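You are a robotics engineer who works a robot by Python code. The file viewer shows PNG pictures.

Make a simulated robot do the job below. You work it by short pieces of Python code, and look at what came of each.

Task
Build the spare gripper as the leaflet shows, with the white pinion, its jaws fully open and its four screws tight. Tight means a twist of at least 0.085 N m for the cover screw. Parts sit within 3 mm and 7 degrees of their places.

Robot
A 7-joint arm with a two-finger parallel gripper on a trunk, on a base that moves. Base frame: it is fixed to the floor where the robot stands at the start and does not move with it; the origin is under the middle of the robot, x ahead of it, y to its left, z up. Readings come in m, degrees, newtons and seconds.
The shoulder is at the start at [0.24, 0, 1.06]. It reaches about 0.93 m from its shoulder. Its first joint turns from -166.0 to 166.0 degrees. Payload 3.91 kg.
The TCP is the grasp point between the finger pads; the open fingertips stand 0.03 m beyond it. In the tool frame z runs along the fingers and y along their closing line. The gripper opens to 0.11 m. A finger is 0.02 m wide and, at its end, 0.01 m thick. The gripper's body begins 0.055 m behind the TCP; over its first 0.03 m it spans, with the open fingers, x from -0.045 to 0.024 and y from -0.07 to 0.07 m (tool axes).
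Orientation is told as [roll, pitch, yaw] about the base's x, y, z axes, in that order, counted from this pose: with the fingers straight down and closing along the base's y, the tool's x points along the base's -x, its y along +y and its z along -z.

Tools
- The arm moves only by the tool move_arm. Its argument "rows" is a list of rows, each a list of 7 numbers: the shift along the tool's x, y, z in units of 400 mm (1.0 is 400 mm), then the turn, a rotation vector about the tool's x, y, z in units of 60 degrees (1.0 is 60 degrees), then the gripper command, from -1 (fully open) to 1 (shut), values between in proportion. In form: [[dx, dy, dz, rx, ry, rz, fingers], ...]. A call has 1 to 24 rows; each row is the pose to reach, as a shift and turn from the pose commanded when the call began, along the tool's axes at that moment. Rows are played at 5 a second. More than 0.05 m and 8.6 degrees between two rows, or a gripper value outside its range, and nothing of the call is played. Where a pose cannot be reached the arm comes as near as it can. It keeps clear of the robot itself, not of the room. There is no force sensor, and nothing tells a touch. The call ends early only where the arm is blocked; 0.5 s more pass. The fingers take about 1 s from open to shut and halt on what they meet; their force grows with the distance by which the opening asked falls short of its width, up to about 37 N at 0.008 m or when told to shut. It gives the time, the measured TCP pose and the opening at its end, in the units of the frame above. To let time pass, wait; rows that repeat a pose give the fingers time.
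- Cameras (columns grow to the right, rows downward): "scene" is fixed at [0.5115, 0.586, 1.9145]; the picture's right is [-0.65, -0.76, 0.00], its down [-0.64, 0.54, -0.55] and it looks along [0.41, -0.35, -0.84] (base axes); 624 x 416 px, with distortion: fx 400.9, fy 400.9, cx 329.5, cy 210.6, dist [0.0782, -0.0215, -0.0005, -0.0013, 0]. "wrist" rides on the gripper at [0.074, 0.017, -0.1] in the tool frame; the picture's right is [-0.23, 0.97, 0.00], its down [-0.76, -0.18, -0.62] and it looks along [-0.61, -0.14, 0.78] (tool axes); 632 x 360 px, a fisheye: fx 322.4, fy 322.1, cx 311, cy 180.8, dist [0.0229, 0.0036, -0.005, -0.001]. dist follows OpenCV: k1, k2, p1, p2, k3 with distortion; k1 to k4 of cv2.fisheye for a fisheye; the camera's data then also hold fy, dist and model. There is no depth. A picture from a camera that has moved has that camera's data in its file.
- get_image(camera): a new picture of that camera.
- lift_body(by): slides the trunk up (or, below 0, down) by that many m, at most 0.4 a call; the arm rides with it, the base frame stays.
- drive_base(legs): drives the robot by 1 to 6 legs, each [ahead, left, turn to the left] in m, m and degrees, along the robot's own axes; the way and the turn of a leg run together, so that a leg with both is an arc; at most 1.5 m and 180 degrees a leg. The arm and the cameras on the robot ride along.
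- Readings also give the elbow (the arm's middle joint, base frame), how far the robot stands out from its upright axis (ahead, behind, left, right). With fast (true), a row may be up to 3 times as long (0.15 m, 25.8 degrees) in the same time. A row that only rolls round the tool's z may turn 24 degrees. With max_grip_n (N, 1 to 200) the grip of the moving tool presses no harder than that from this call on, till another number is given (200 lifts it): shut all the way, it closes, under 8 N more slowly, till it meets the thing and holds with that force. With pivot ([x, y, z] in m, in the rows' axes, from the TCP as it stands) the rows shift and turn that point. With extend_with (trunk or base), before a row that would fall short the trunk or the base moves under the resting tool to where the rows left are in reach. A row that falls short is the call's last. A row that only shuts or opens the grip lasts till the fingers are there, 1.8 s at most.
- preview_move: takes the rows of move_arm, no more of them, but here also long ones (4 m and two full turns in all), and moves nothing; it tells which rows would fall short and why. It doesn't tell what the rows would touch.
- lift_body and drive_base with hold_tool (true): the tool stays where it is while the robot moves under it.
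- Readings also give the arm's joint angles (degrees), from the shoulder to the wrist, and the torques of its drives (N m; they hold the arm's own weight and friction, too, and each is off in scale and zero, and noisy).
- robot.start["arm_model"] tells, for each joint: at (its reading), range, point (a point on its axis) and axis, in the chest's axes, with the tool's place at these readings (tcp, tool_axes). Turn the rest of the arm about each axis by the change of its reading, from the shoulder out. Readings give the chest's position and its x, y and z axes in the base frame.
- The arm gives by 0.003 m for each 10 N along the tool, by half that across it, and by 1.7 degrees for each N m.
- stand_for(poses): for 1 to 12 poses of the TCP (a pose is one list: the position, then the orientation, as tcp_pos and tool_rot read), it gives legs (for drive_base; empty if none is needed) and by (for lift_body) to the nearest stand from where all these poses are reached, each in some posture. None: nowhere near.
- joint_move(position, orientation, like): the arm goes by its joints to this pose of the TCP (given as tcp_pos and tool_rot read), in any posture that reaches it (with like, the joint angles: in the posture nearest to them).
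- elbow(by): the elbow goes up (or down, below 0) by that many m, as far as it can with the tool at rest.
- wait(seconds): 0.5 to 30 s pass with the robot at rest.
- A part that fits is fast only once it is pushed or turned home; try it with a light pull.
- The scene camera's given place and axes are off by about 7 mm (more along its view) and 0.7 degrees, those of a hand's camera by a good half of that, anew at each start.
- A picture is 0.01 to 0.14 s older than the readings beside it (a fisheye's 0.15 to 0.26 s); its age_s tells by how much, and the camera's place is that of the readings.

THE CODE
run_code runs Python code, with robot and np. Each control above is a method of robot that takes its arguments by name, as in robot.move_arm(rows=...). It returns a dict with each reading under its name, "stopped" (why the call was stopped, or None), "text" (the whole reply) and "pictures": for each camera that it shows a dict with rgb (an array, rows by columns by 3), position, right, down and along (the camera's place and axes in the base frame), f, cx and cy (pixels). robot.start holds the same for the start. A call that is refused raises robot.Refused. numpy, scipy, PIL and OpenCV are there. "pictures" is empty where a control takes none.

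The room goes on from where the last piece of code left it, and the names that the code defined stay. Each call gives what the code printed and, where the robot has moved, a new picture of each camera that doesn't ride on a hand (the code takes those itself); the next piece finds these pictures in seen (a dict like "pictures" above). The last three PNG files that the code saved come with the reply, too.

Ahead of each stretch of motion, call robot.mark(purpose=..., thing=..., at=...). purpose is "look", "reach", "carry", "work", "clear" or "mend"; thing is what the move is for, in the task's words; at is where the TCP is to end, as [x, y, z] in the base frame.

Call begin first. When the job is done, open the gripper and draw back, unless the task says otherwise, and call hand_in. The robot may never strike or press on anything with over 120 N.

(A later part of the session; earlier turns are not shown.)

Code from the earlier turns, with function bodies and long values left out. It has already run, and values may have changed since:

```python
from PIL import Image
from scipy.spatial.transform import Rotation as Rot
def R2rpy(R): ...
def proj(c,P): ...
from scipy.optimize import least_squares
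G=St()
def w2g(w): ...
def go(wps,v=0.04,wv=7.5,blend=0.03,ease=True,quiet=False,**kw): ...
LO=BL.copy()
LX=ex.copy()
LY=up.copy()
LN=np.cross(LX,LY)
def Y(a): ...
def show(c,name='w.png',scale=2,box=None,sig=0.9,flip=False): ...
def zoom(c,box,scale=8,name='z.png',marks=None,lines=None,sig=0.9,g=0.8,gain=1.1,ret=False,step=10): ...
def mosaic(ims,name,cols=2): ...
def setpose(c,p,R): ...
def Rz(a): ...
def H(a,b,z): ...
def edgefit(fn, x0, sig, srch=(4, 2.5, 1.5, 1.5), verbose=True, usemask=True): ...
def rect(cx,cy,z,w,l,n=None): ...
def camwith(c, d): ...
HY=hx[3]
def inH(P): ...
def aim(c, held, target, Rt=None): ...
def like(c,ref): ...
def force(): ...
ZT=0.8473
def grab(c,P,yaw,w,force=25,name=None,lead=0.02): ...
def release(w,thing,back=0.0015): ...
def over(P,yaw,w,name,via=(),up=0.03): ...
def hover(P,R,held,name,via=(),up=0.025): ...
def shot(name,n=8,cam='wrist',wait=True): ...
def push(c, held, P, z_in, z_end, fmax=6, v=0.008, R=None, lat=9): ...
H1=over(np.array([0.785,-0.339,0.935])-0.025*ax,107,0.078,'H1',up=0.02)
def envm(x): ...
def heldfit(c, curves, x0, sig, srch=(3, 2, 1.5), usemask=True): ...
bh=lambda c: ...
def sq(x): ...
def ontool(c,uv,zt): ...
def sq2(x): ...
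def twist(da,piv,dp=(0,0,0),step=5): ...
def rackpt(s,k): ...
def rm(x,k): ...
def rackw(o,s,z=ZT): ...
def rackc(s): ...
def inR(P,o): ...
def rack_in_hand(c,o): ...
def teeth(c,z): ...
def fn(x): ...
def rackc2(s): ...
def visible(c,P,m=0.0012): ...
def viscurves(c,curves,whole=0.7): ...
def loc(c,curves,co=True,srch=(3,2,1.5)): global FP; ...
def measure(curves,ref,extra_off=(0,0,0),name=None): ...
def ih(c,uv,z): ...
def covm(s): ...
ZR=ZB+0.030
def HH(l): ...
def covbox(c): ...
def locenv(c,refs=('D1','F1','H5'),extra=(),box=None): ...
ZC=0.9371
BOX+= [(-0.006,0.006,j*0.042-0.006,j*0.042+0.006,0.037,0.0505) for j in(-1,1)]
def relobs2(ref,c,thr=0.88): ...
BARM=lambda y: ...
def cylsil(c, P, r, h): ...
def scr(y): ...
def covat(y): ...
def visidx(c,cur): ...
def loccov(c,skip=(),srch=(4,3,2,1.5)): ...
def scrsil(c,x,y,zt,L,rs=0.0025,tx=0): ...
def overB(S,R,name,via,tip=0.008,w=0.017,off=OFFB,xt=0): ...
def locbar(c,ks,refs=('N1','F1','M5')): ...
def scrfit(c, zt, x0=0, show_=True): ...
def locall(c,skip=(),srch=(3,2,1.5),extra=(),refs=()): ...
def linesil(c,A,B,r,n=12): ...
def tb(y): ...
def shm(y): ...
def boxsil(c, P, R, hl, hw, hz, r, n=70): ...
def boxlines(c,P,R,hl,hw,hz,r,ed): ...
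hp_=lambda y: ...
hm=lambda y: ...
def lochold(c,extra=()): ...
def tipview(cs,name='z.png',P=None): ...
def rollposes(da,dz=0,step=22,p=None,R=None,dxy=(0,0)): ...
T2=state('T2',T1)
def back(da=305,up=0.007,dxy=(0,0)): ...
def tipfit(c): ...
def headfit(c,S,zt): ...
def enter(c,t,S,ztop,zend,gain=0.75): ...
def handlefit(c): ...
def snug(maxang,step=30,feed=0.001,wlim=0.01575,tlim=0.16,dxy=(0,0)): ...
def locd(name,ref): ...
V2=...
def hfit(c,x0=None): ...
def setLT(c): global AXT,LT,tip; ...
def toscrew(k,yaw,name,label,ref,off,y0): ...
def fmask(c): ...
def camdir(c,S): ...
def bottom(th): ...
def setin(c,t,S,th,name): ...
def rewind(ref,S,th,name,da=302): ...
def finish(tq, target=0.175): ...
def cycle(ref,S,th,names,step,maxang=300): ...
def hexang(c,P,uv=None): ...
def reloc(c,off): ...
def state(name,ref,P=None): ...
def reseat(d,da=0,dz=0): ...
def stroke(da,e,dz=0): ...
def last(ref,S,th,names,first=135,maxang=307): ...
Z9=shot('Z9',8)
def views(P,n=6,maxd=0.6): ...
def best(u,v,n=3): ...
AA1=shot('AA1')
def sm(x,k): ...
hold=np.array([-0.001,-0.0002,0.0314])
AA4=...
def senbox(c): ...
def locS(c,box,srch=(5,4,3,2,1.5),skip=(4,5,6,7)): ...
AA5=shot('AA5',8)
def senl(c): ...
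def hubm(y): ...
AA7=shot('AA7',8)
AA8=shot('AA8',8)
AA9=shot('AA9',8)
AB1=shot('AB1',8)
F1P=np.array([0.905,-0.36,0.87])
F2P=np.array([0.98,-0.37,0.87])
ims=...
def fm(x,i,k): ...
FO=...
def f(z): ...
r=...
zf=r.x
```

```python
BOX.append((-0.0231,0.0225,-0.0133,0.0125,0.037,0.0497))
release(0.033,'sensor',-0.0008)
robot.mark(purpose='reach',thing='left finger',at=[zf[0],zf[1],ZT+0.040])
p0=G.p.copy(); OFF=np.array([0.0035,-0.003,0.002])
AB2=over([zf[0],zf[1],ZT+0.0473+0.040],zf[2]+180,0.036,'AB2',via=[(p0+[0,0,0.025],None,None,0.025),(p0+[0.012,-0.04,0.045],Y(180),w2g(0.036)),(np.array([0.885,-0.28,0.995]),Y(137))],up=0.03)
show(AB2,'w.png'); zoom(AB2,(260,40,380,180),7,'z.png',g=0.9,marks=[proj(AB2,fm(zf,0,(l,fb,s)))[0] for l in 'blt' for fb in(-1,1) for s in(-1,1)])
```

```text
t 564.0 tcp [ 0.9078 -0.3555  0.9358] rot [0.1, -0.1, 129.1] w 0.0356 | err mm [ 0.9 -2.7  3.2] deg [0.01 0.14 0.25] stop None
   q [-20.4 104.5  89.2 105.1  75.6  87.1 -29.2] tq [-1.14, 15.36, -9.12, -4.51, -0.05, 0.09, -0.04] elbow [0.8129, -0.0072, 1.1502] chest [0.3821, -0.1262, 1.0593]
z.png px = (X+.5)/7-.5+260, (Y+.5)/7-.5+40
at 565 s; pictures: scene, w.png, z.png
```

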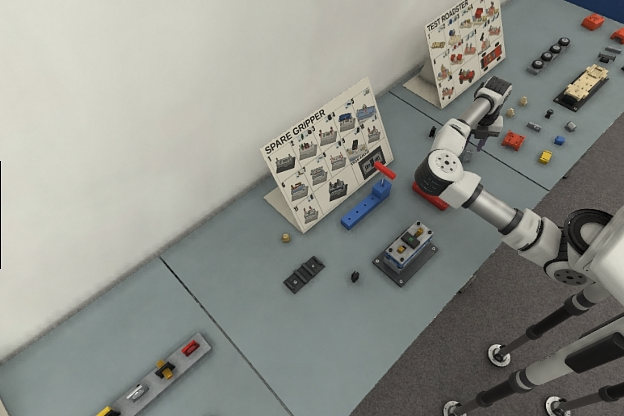

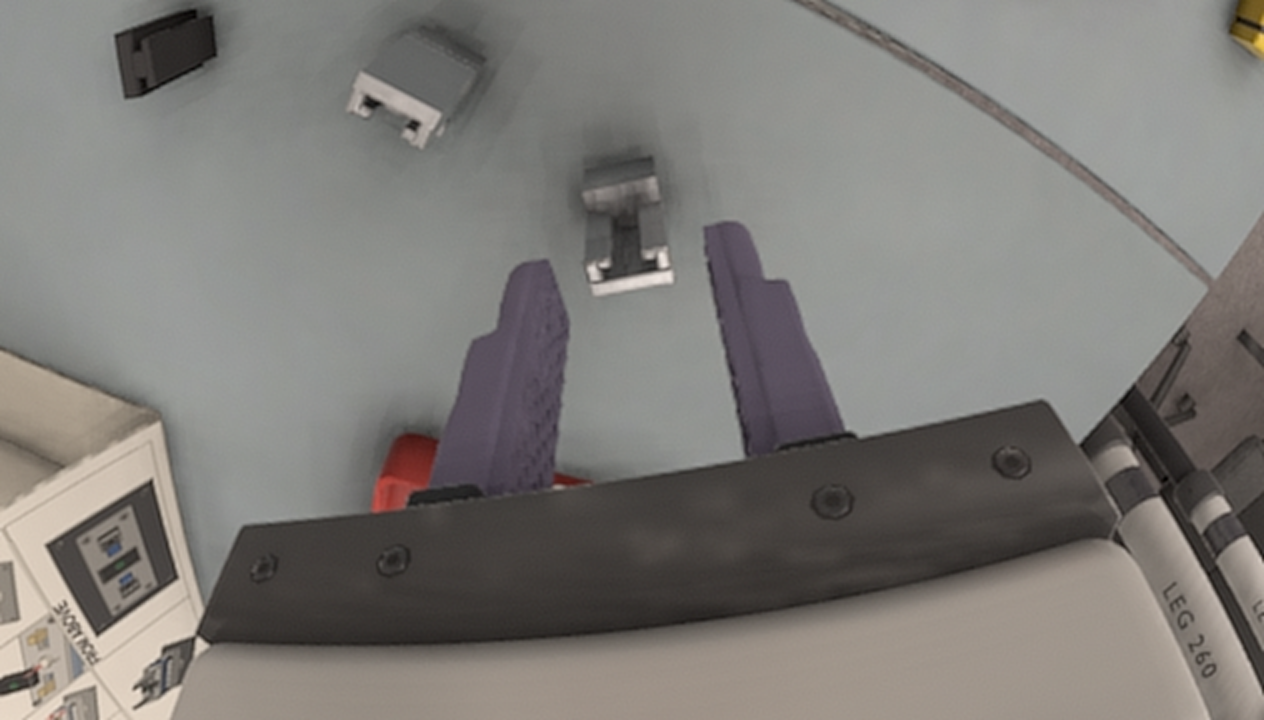

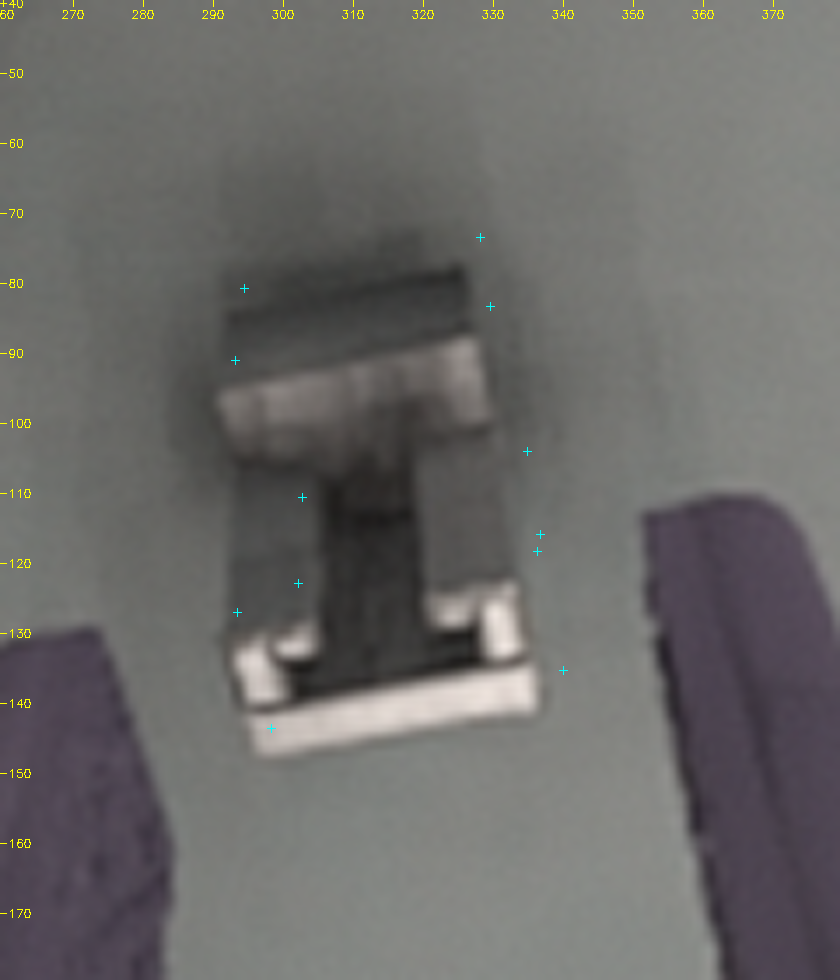

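```python
setpose(AB2,np.r_[AB2['p'][:2],0.9346],AB2['cR'])
FO2=FO+[(AB2,0,('b',1,1),(292,84.3)),(AB2,0,('b',1,-1),(326,77.5)),(AB2,0,('l',1,1),(290.5,95)),(AB2,0,('l',1,-1),(327.5,87.7)),(AB2,0,('t',1,1),(293,131)),(AB2,0,('t',1,-1),(333,122.7)),(AB2,0,('t',-1,1),(296.7,147.5)),(AB2,0,('t',-1,-1),(336.5,140.7)),
(AB2,1,('t',-1,-1),(178.8,35.3)),(AB2,1,('t',-1,1),(221,56.5)),(AB2,1,('t',1,-1),(173.5,55)),(AB2,1,('t',1,1),(211,73.5)),(AB2,1,('b',-1,1),(243,30))]
def f(z):
    cs={id(AA1):camwith(AA1,np.r_[z[19:22],0,0,0]),id(H1):camwith(H1,np.r_[z[13:16],0,0,0]),id(Z9):camwith(Z9,np.r_[z[16:19],0,0,0]),id(AB2):camwith(AB2,np.r_[0,0,z[22],z[23:26]])}
    return np.r_[np.concatenate([(proj(cs[id(c)],fm(z,i,k))[0]-uv)/(0.35 if c is AB2 else 0.5) for c,i,k,uv in FO2]),z[13:26]/[.005,.005,.001,.004,.004,.001,.004,.004,.001,.001,.002,.002,.003],(z[7]-z[11])/0.0001]
r=least_squares(f,np.r_[zf,np.zeros(7)],x_scale='jac',loss='soft_l1'); zg=r.x
print(zg[:6],'\nB,Wb,hb,uf,ub,Wt,Ht',np.round(zg[6:13]*1e3,2),np.round(zg[13:]*1e3,1),np.round(r.fun[2*len(FO):2*len(FO2)]*.35,1))
setpose(AB2,AB2['p']+[0,0,zg[22]],Rot.from_rotvec(zg[23:26]).as_matrix()@AB2['R'])
zoom(AB2,(160,0,360,160),5,'z.png',g=0.9,marks=[proj(AB2,fm(zg,i,(l,fb,s)))[0] for i in(0,1) for l in 'blt' for fb in(-1,1) for s in(-1,1)])
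```

```text
[  0.9103  -0.3527 -51.4661   0.9788  -0.3654  83.798 ] 
B,Wb,hb,uf,ub,Wt,Ht [21.38 21.63 17.3   3.01 -7.26 21.62 47.06] [ 1.2 -1.   0.   0.2  0.9  0.4 -0.9  2.8 -1.1  0.4 -0.5  0.6  0.2] [ 0.4  0.3  0.1 -0.   0.4  0.2 -0.1 -0.2 -1.4  0.1 -0.   0.2 -0.2  0.   0.1 -0.9  1.7  0.7 -0.4 -0.5 -0.7 -0.3  0.8  0.5 -0.1 -0.5]
z.png px = (X+.5)/5-.5+160, (Y+.5)/5-.5+0
at 565 s; pictures: z.png
```

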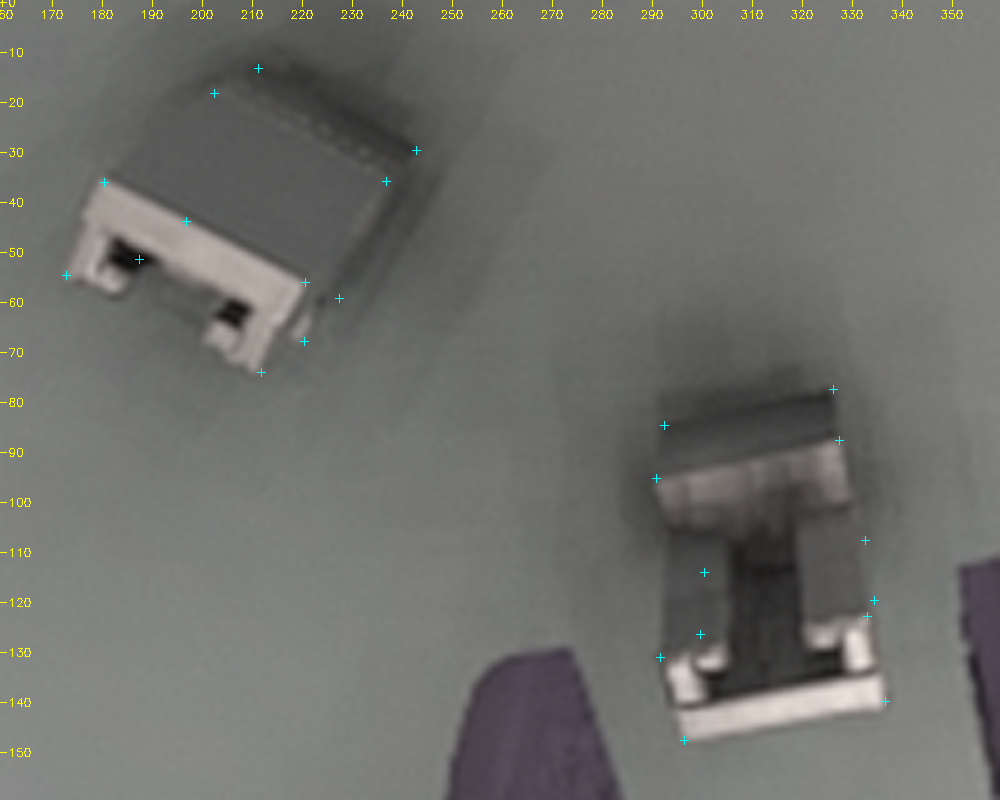

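```python
AB3=grab(AB2,[zg[0],zg[1],ZT+0.038],zg[2]+180,0.033,force=30,name='AB3',lead=0.02)
print(G.r['grip_width'],AB3['p'],AB3['tp'])
zoom(AB3,(255,80,385,250),6,'z.png',g=0.8,marks=[proj(AB3,fm(zg,0,(l,fb,s)))[0] for l in 'blt' for fb in(-1,1) for s in(-1,1)])
zoom(AB3,(90,0,230,110),6,'z2.png',g=0.8,marks=[proj(AB3,fm(zg,1,(l,fb,s)))[0] for l in 'blt' for fb in(-1,1) for s in(-1,1)])
```

```text
t 567.1 tcp [ 0.9077 -0.3526  0.8849] rot [0.1, -0.1, 128.6] w 0.0216 | err mm [ 0.9 -2.9  2. ] deg [-0.01  0.18  0.07] stop None
   q [-20.5 101.1  93.9 106.6  80.3  83.3 -29.5] tq [-0.71, 15.84, -9.15, -4.34, -0.09, 0.17, 0.01] elbow [0.8169, -0.0038, 1.1272] chest [0.3821, -0.1262, 1.0593]
0.0215 [ 0.9103 -0.3527  0.8853] [ 0.9077 -0.3526  0.8849]
z.png px = (X+.5)/6-.5+255, (Y+.5)/6-.5+80
z2.png px = (X+.5)/6-.5+90, (Y+.5)/6-.5+0
at 568 s; pictures: scene, z.png, z2.png
```

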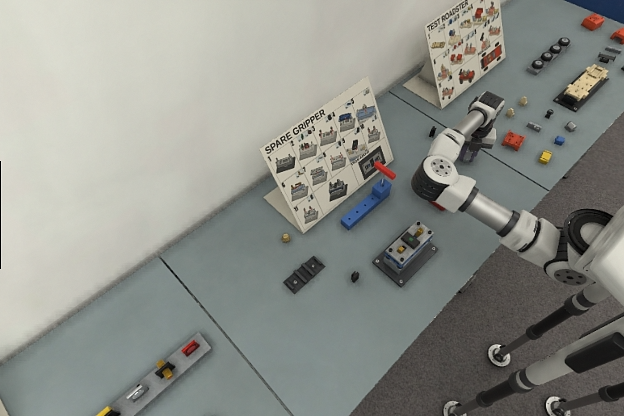

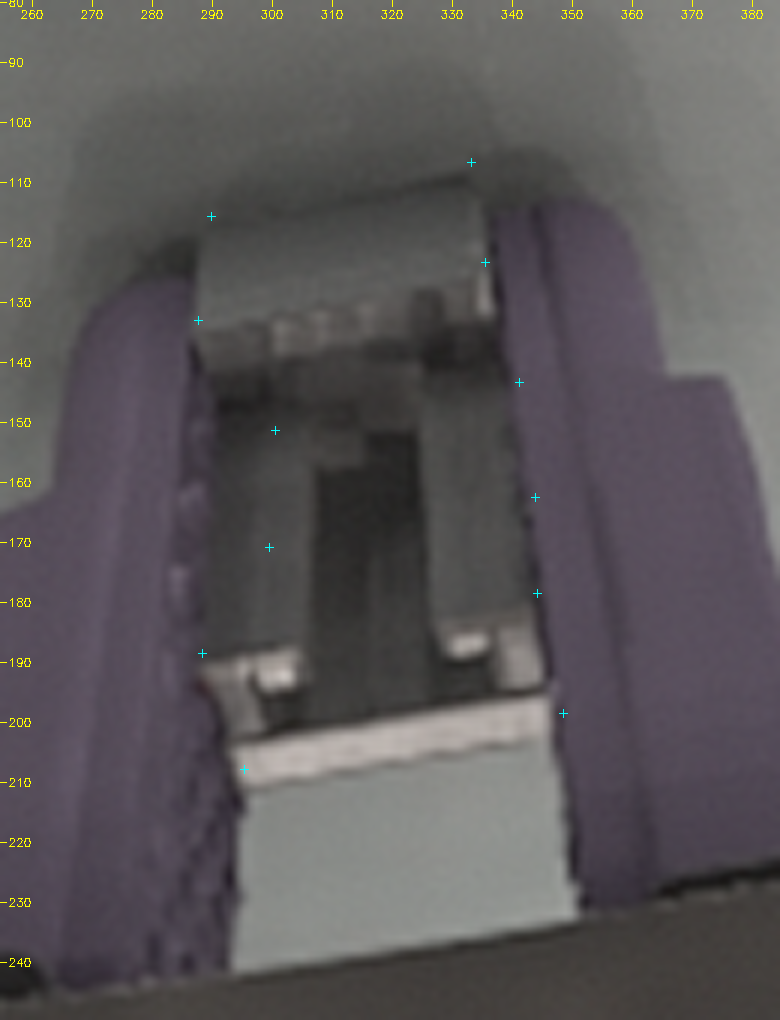

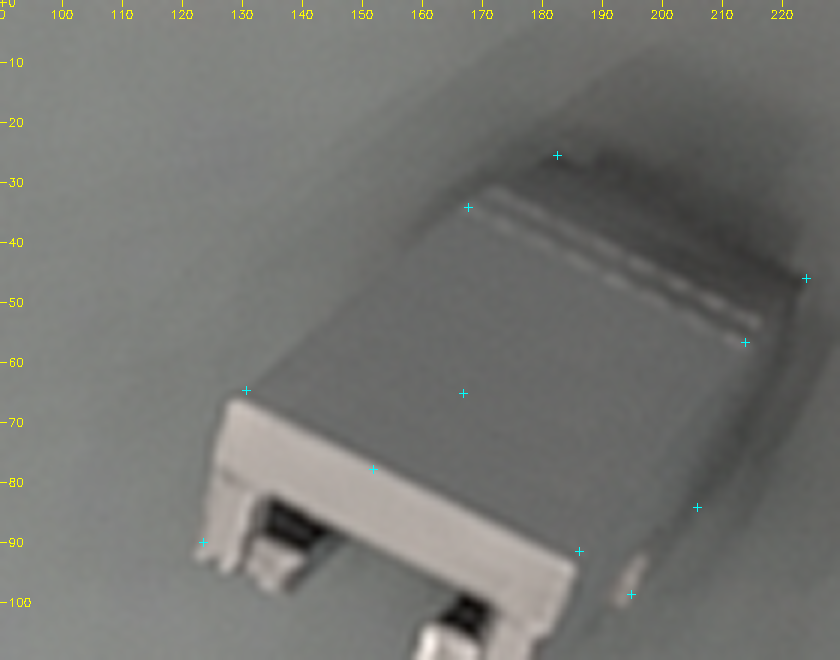

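```python
FO3=FO2+[(AB3,0,('b',1,1),(289,118)),(AB3,0,('b',1,-1),(333.5,109)),(AB3,0,('l',1,1),(287.7,135)),(AB3,0,('l',1,-1),(336.3,125.3)),(AB3,0,('t',1,1),(287.5,190.5)),(AB3,0,('t',-1,1),(294.5,211.3)),
(AB3,1,('t',-1,-1),(127.7,65.7)),(AB3,1,('t',-1,1),(185.8,94)),(AB3,1,('t',1,-1),(122,92.5)),(AB3,1,('b',-1,1),(222.8,47)),(AB3,1,('l',1,1),(193.5,101))]
def f(z):
    cs={id(AA1):camwith(AA1,np.r_[z[19:22],0,0,0]),id(H1):camwith(H1,np.r_[z[13:16],0,0,0]),id(Z9):camwith(Z9,np.r_[z[16:19],0,0,0]),id(AB2):camwith(AB2,np.r_[0,0,z[22],z[23:26]]),id(AB3):camwith(AB3,z[26:32])}
    sh=Rz(z[2])@[0,z[32],0]
    return np.r_[np.concatenate([(proj(cs[id(c)],fm(z,i,k)+(sh if c is AB3 and i==0 else 0))[0]-uv)/(0.45 if c is AB2 or c is AB3 else 0.5) for c,i,k,uv in FO3]),z[13:26]/[.005,.005,.001,.004,.004,.001,.004,.004,.001,.001,.002,.002,.003],(z[7]-z[11])/0.0001,(z[7]-0.0216)/0.00015,z[26:28]/0.0015,(AB3['p'][2]+z[28]-0.8835)/0.001,z[29:32]/0.002,z[32]/0.001]
r=least_squares(f,np.r_[zg[:22],np.zeros(11)],x_scale='jac',loss='soft_l1'); zh=r.x; sd=np.sqrt(np.diag(np.linalg.pinv(r.jac.T@r.jac)))
print(zh[:6],'\nB,Wb,hb,uf,ub,Wt,Ht',np.round(zh[6:13]*1e3,2),np.round(zh[22:]*1e3,1),np.round(sd[26:29]*1e3,2),np.round(r.fun[2*len(FO2):2*len(FO3)]*.45,1))
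pT=AB3['p']+zh[26:29]; RT3=Rot.from_rotvec(zh[29:32]).as_matrix()@AB3['R']
hold=RT3.T@(np.r_[zh[:2],ZT]+Rz(zh[2])@[0,zh[32],0]-pT); print('hold',hold,zh[2]+180-R2rpy(RT3)[2])
```

```text
[  0.9103  -0.3526 -51.7297   0.9788  -0.3653  83.7798] 
B,Wb,hb,uf,ub,Wt,Ht [21.48 21.71 17.15  3.09 -7.31 21.77 46.87] [-0.  -0.2  0.4 -0.   0.1 -0.1 -1.8 -0.6  0.1  0.3  0.1] [0.25 0.4  0.52] [ 0.4 -0.4 -0.1 -0.3 -0.5  0.2 -0.5  0.2  0.3  1.   0.2 -0.3  0.6  0.7 -0.8 -0.2 -0.8 -0.1  0.4  0.2  0.2 -0.3]
hold [-0.0003 -0.0001  0.0362] -0.28359464127808565
at 568 s; pictures: none, as the robot has not moved
```

```python
def postm(y): return [(c,proj(c,H(y[2*i],y[2*i+1],y[4])+l@Rz(HY).T)) for c in (AA4,AA5,V2,T2) for i in(0,1) for l in rect(0,0,0,y[5],y[5],6) if not (c is V2 and i==1)]
def postm(y):
    out=[]
    for c in (AA4,AA5,AA7,V2,T2):
        o=inH(c['position'])
        for i in(0,1):
            if c is V2 and i==1: continue
            R4_=rect(0,0,0,y[5],y[5],6); keep=[o[0]>0.01,o[1]<y[2*i+1]-0.01,o[0]<-0.01,o[1]>y[2*i+1]+0.01]   # edges seen against the background
            out+=[(c,proj(c,H(y[2*i],y[2*i+1],y[4])+l@Rz(HY).T)) for l,k in zip(R4_,keep) if k]
    return out
yp=edgefit(postm,[0,0.041,0,-0.042,0.9502,0.0115],[.001,.001,.001,.001,.001,.0003],srch=(2,1.5,1.2))
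PL=H(yp[0],yp[1],ZR); PR=H(yp[2],yp[3],ZR)
robot.mark(purpose='carry',thing='left finger',at=list(np.r_[PL[:2],ZC+0.037]))
p0=G.p.copy(); OFF=np.array([0.0025,-0.0035,0.004])
AB4=hover(PL+[0,0,0.005],94.6,hold,'AB4',via=[(p0+[0,0,0.025],None,None,0.02),(p0+[-0.015,0.04,0.11],Y(124)),(np.array([0.80,0.04,1.025]),Y(98))],up=0.022)
def finbox(c):
    q=inH(c['p']+c['R']@hold); return (q[0]-0.011,q[0]+0.011,q[1]-0.011,q[1]+0.011,q[2],q[2]+0.047)
setpose(AB4,AB4['tp']+[0.002,0.0005,-0.001],AB4['cR']); locS(AB4,finbox(AB4)); print(np.round(inH(AB4['p']+AB4['R']@hold)*1e3,2))
zoom(AB4,(170,0,470,260),4,'z.png',lines=[proj(AB4,l) for l in AB4['cv']],g=0.7)
```

```text
edgefit n=84 med 0.20 px
  x [ 0.0003  0.0412 -0.0003 -0.0427  0.9499  0.0115] 
 sd [0.0001 0.0001 0.0001 0.0001 0.0003 0.0002]
t 571.7 tcp [0.7775 0.112  0.9907] rot [0.0, 0.1, 94.8] w 0.0215 | err mm [-1.1 -3.4  3. ] deg [-0.1  -0.01  0.2 ] stop None
   q [-98.4 102.6  74.1 124.1  70.5  95.7  61. ] tq [-1.02, 12.98, -8.4, -5.14, -0.05, 0.11, 0.03] elbow [0.4358, 0.2285, 1.1497] chest [0.3821, -0.1262, 1.0597]
pose: 0 pts 137 edge, med 1.81 px, sd mm [0.07 0.1  0.12] tool [0.778  0.1109 0.9908] [-0.23 -0.06 94.79] -cmd [-0.6 -4.5  3.1] [ 0.08 -0.22  0.19]
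[-2.77 40.41 54.57]
z.png px = (X+.5)/4-.5+170, (Y+.5)/4-.5+0
at 572 s; pictures: scene, z.png
```

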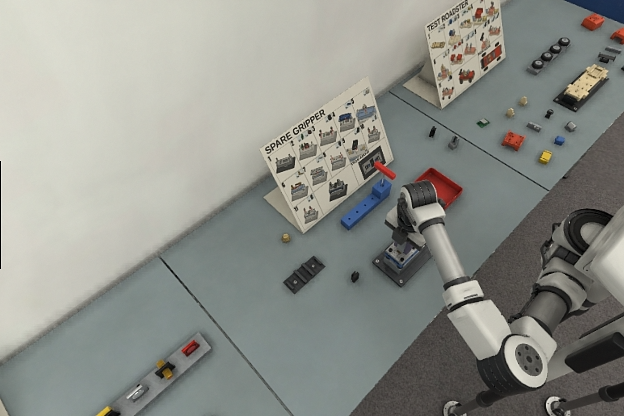

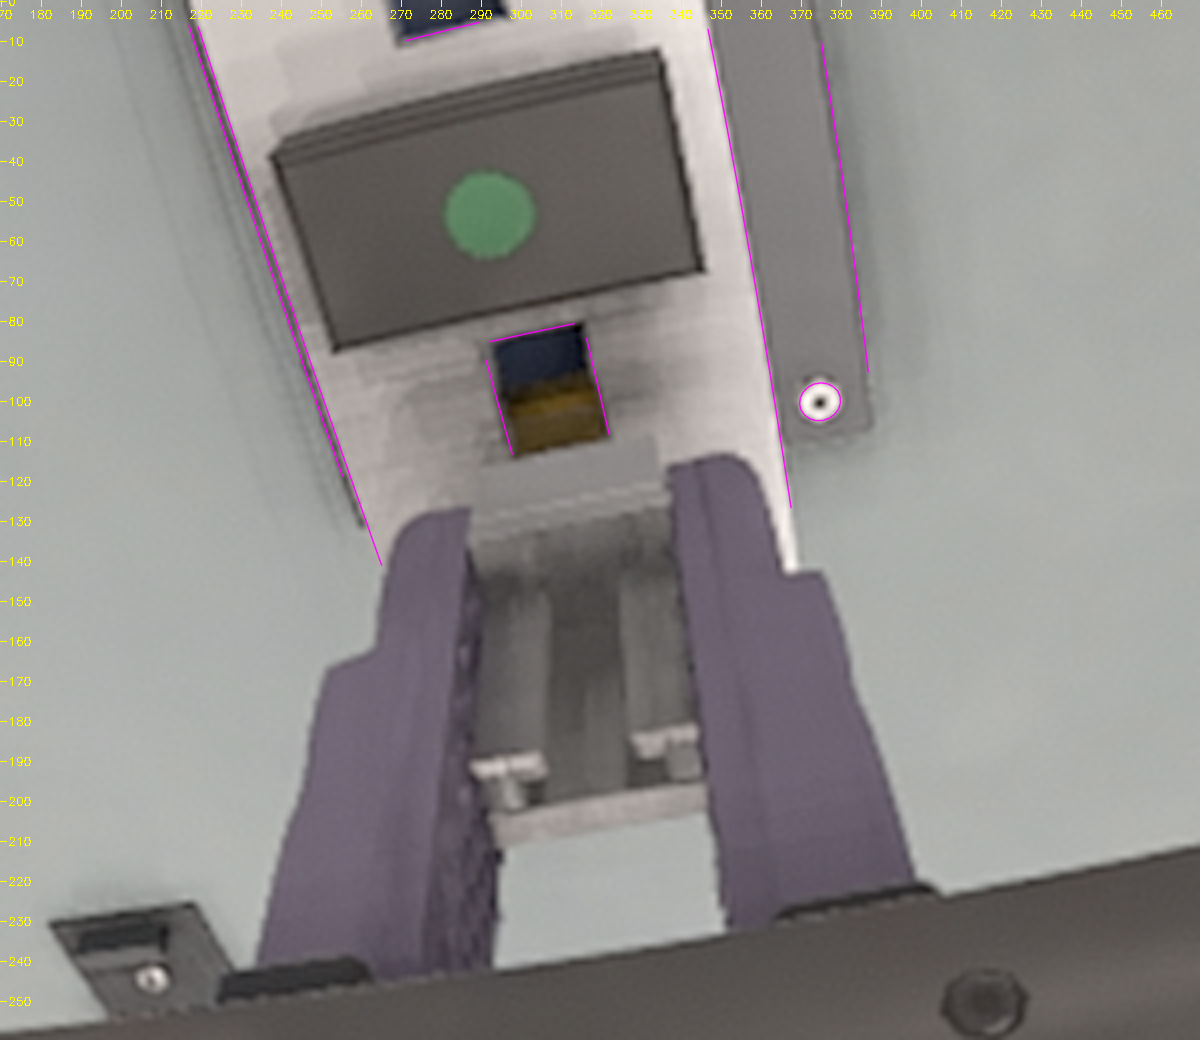

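```python
p1,R1=aim(AB4,hold,PL+[0,0,0.002],Y(94.6)); p1[:2]=G.p[:2]+(p1-G.p)[:2]*0.9
go([(p1+[0,0,0.001],R1,None,0.005),(p1,None,None,0.003)],blend=0.0005,quiet=True)
AB5=shot('AB5',8); like(AB5,AB4); locS(AB5,finbox(AB5)); e=inH(AB5['p']+AB5['R']@hold); print(np.round(e*1e3,2))
if np.hypot(e[0]-yp[0],e[1]-yp[1])<0.0009:
    ok=push(AB5,hold,PL,ZR-0.003,None,fmax=4); print(ok)
    AB6=shot('AB6',8); like(AB6,AB5); locS(AB6,finbox(AB6)); print(np.round(inH(AB6['p']+AB6['R']@hold)*1e3,2))
    zoom(AB6,(255,70,385,240),6,'z.png',g=0.8)
```

```text
pose: 0 pts 145 edge, med 0.68 px, sd mm [0.06 0.1  0.11] tool [0.7804 0.112  0.9888] [-0.05 -0.31 94.46] -cmd [-1.  -4.3  3.2] [ 0.39 -0.24  0.06]
[-0.36 41.47 52.61]
   push N [ 1.2  1.  -3.1] dtq [ 0.04 -0.63  0.86 -0.1   0.31 -0.11  0.02]
True
pose: 0 pts 139 edge, med 0.73 px, sd mm [0.06 0.09 0.11] tool [0.7807 0.1119 0.9847] [ 0.05 -0.44 94.44] -cmd [-1.3 -4.1  4.2] [ 0.51 -0.14  0.03]
[-0.16 41.46 48.52]
z.png px = (X+.5)/6-.5+255, (Y+.5)/6-.5+70
at 575 s; pictures: scene, z.png
```

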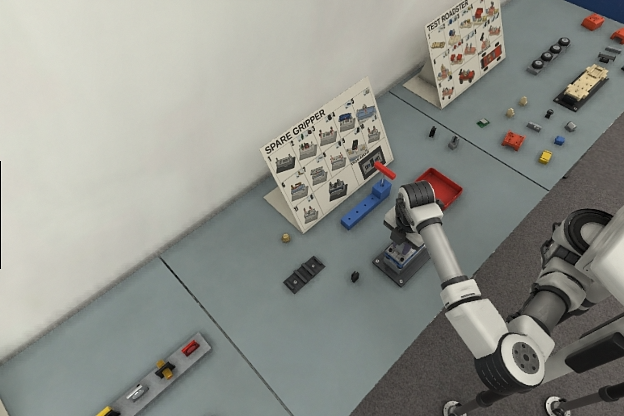

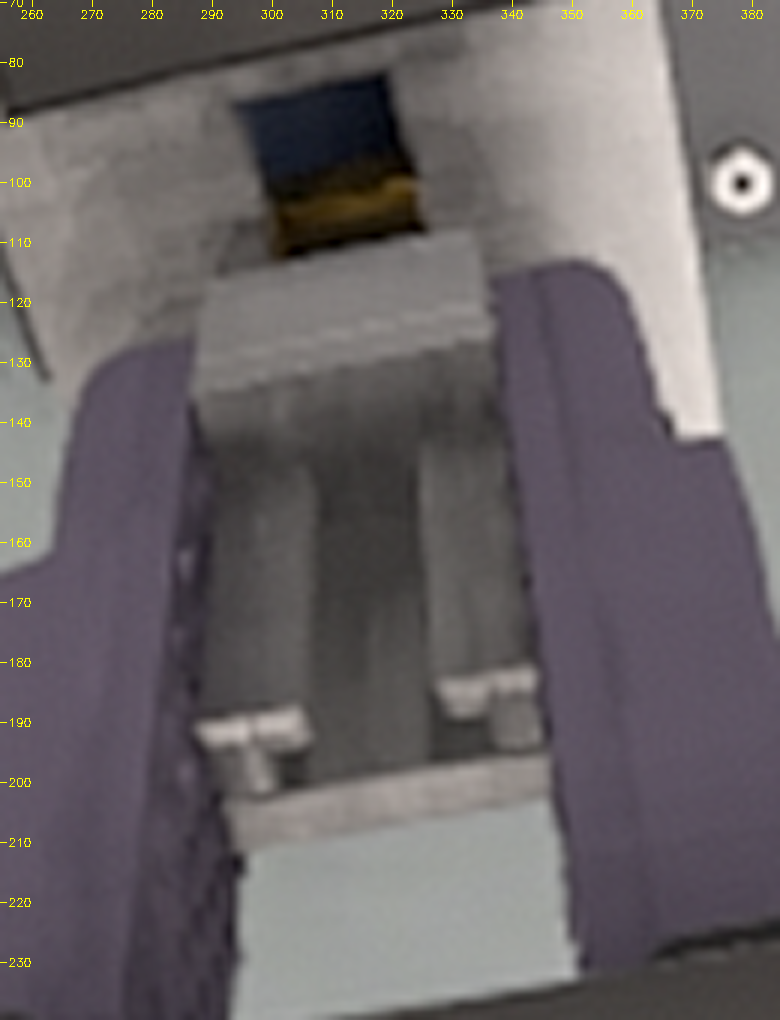

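```python
import inspect
print(G.p, R2rpy(G.R) if hasattr(G,'R') else None, hold, OFF)
```

```text
[0.782  0.1161 0.9805] [ 0.2275  0.0573 94.4076] [-0.0003 -0.0001  0.0362] [ 0.0025 -0.0035  0.004 ]
at 575 s; pictures: none, as the robot has not moved
```

```python
robot.mark(purpose='work',thing='left finger',at=list(G.p+[0,0,-0.011]))
go([(G.p+[0,0,-0.006],None,None,0.005)]); F=force()
c=shot('AB7'); like(c,G.pics['AB6']); locS(c,finbox(c)); print(inH(c['p']+c['R']@hold)*1000)
show(c,'w.png')
```

```text
t 576.1 tcp [0.7808 0.1124 0.9808] rot [0.5, -0.5, 94.4] w 0.0215 | err mm [-1.2 -3.7  6.3] deg [ 0.53  0.31 -0.01] stop None
   q [-97.6 102.3  75.7 124.1  71.9  95.3  61. ] tq [0.75, 12.04, -6.3, -4.29, -0.25, -0.46, -0.01] elbow [0.4421, 0.2299, 1.1435] chest [0.3808, -0.1281, 1.0614]
   push N [ 2.5 -2.3 -7.3] dtq [ 1.44 -1.25  2.02  1.16 -0.12 -0.66 -0.01]
pose: 0 pts 129 edge, med 0.65 px, sd mm [0.07 0.09 0.11] tool [0.7811 0.1117 0.9805] [ 0.06 -0.6  94.44] -cmd [-1.  -4.4  5.9] [ 0.67 -0.11  0.03]
[ 0.1688 41.2375 44.2559]
at 577 s; pictures: scene, w.png
```

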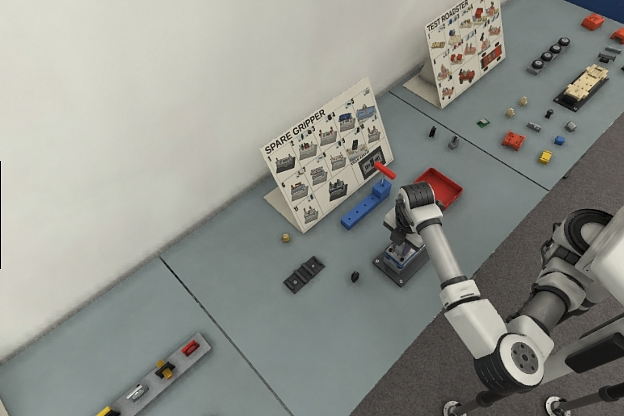

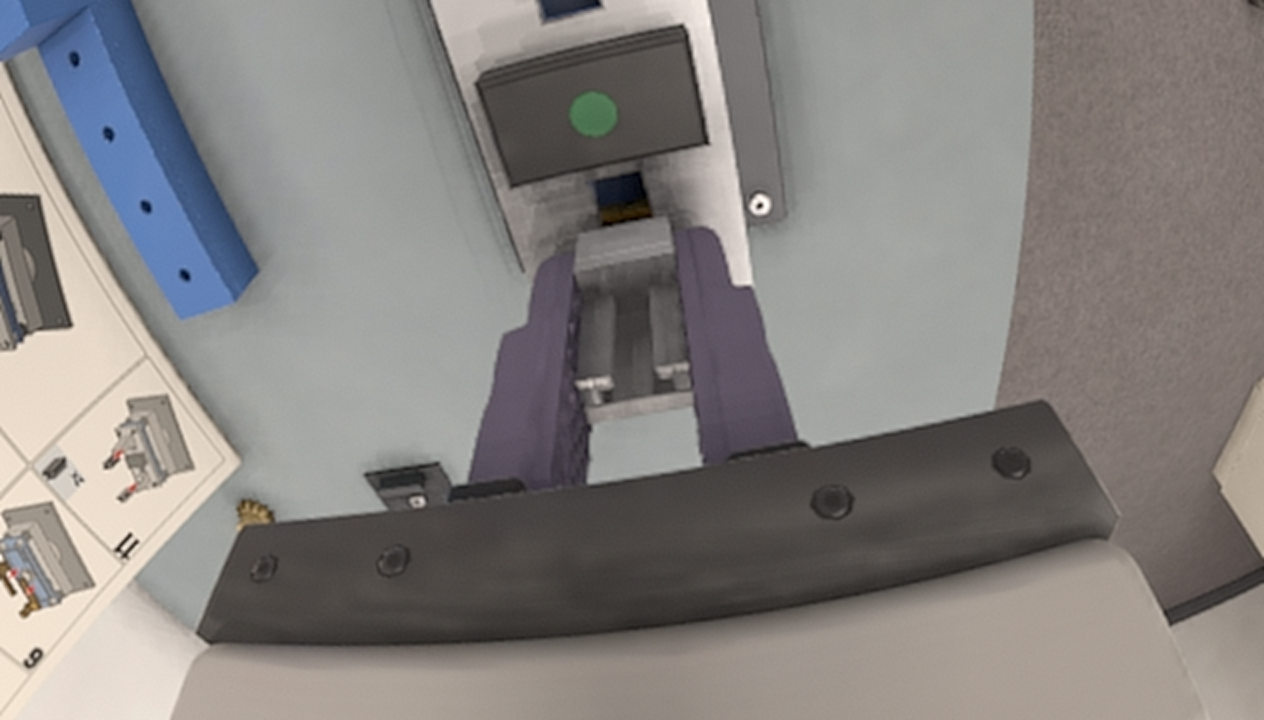

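```python
go([(G.p+[0,0,-0.0075],None,None,0.005)]); F=force()
c=shot('AB8'); like(c,G.pics['AB7']); locS(c,finbox(c)); print(inH(c['p']+c['R']@hold)*1000)
a=zoom(G.pics['AB7'],(250,70,380,220),5,ret=True); b=zoom(c,(250,70,380,220),5,ret=True); Image.fromarray(np.hstack([a,b])).save('z.png')
```

```text
t 577.4 tcp [0.7795 0.1128 0.9769] rot [0.5, -0.5, 94.4] w 0.0215 | err mm [-2.5 -3.3  9.9] deg [ 0.53  0.31 -0.01] stop None
   q [-97.5 101.9  76.3 124.3  72.5  94.9  61. ] tq [0.11, 11.04, -5.21, -4.04, -0.06, -0.66, 0.03] elbow [0.4437, 0.2307, 1.1459] chest [0.3807, -0.1282, 1.0613]
   push N [  3.4  -1.6 -11.5] dtq [ 0.8  -2.25  3.11  1.41  0.07 -0.86  0.03]
pose: 0 pts 122 edge, med 0.95 px, sd mm [0.06 0.08 0.11] tool [0.7812 0.1115 0.9759] [ 0.05 -0.62 94.48] -cmd [-0.9 -4.6  8.9] [ 0.69 -0.13  0.08]
[ 0.2692 41.0599 39.7276]
at 578 s; pictures: scene, z.png
```

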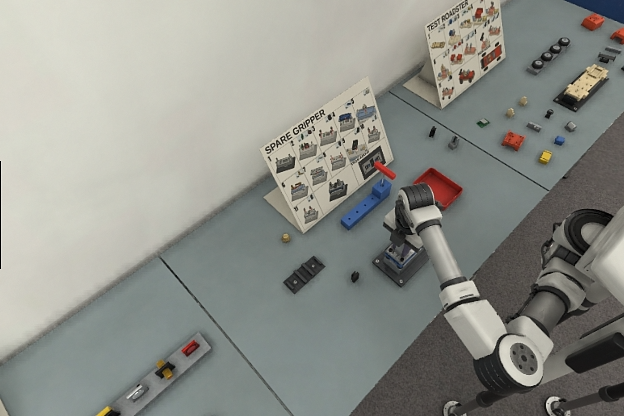

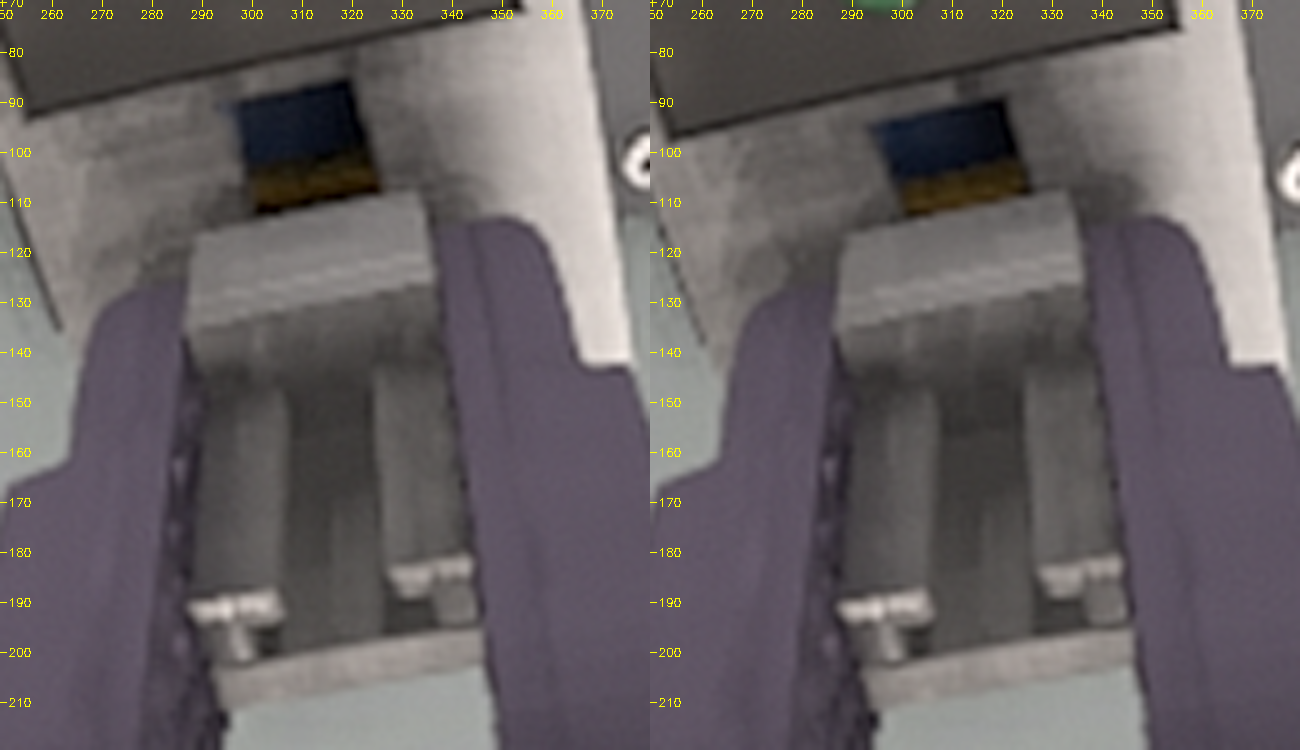

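```python
go([(G.p+[0,0,-0.003],None,None,0.004)]); F=force()
c=shot('AB9'); like(c,G.pics['AB8']); locS(c,finbox(c)); print(inH(c['p']+c['R']@hold)*1000)
a=zoom(G.pics['AB8'],(250,70,380,220),5,ret=True); b=zoom(c,(250,70,380,220),5,ret=True); Image.fromarray(np.hstack([a,b])).save('z.png')
```

```text
t 578.4 tcp [0.7793 0.1128 0.9768] rot [0.3, -0.3, 94.4] w 0.0215 | err mm [-2.7 -3.3 12.8] deg [ 0.35  0.1  -0.01] stop None
   q [-97.6 101.8  76.3 124.3  72.6  94.8  61.1] tq [-0.7, 9.98, -2.44, -3.9, 0.58, -0.54, 0.04] elbow [0.4428, 0.2319, 1.1428] chest [0.3825, -0.1282, 1.061]
   push N [  4.3   1.3 -19.7] dtq [-0.01 -3.31  5.88  1.55  0.71 -0.74  0.04]
pose: 0 pts 121 edge, med 1.03 px, sd mm [0.07 0.08 0.12] tool [0.7809 0.1114 0.9758] [-0.06 -0.58 94.48] -cmd [-1.1 -4.6 11.8] [ 0.66 -0.23  0.07]
[ 0.0814 41.0298 39.5732]
at 579 s; pictures: scene, z.png
```

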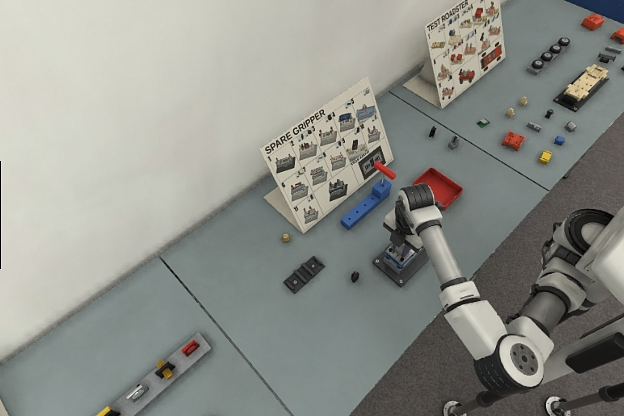

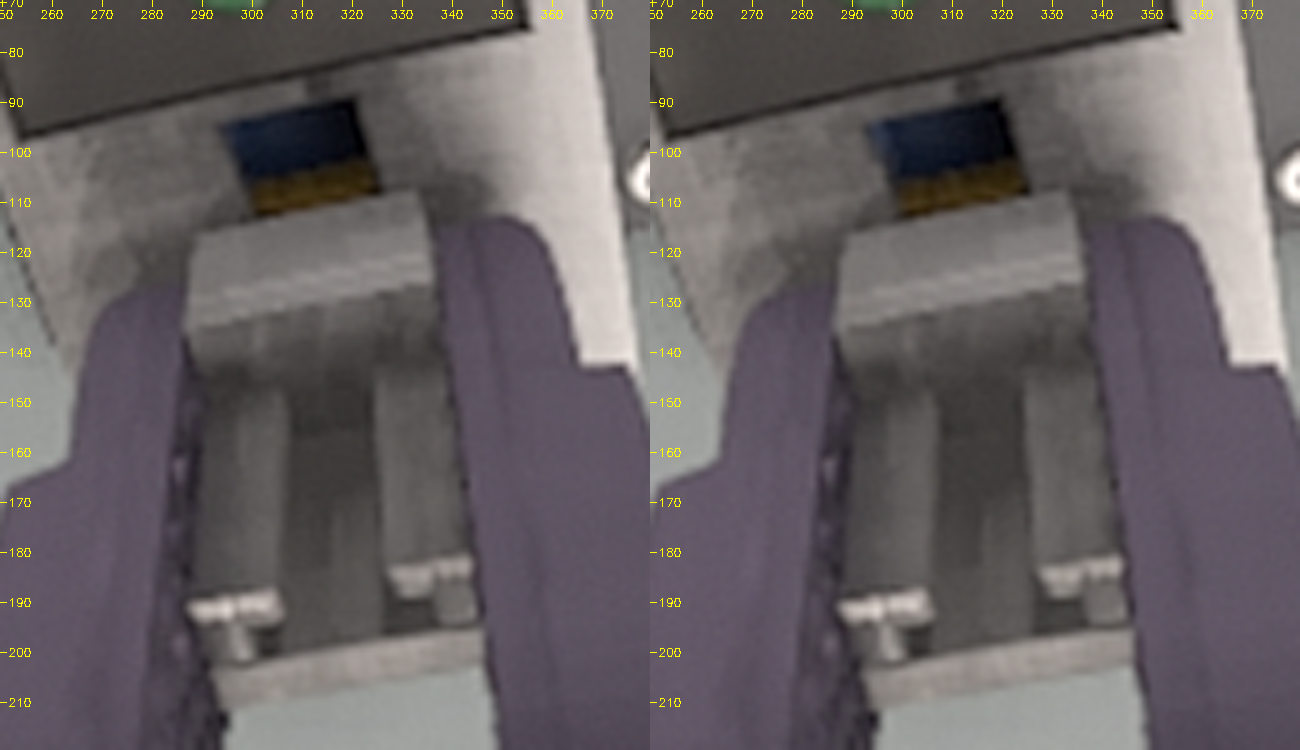

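```python
print(LO,LX,LY,LN)
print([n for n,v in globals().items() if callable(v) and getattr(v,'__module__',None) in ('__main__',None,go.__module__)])
a=zoom(G.pics['AB9'],(0,180,130,360),6,ret=True); b=zoom(G.pics['AB4'],(0,150,130,330),6,ret=True); Image.fromarray(np.hstack([a,b])).save('z.png')
```

```text
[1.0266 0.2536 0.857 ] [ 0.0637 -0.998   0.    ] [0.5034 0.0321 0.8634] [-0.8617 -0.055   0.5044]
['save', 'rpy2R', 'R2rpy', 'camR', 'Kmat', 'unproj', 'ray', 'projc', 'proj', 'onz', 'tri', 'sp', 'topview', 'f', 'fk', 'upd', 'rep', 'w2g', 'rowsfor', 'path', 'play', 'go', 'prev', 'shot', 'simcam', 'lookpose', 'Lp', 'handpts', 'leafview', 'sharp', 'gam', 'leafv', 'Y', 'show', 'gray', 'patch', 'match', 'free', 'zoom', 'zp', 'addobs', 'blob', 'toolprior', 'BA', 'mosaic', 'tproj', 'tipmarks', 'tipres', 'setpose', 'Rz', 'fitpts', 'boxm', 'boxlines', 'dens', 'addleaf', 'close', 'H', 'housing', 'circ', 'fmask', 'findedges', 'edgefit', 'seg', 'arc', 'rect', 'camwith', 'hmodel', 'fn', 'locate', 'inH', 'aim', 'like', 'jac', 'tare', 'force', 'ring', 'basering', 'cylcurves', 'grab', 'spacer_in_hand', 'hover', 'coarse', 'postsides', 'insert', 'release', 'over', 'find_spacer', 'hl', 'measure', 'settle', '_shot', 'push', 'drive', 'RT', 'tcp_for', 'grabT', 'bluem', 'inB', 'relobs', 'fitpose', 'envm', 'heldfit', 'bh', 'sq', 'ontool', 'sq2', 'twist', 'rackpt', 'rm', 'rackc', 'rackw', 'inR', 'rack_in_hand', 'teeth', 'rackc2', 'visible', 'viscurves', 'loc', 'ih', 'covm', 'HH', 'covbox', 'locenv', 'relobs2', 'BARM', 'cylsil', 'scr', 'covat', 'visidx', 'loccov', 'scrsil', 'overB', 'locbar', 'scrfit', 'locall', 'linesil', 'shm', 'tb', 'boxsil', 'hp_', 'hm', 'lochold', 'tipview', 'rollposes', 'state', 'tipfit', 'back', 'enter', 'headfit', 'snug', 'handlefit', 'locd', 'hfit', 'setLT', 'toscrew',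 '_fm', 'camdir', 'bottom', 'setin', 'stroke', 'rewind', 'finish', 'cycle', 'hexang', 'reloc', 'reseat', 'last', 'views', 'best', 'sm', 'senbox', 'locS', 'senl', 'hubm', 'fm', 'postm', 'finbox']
at 579 s; pictures: z.png
```

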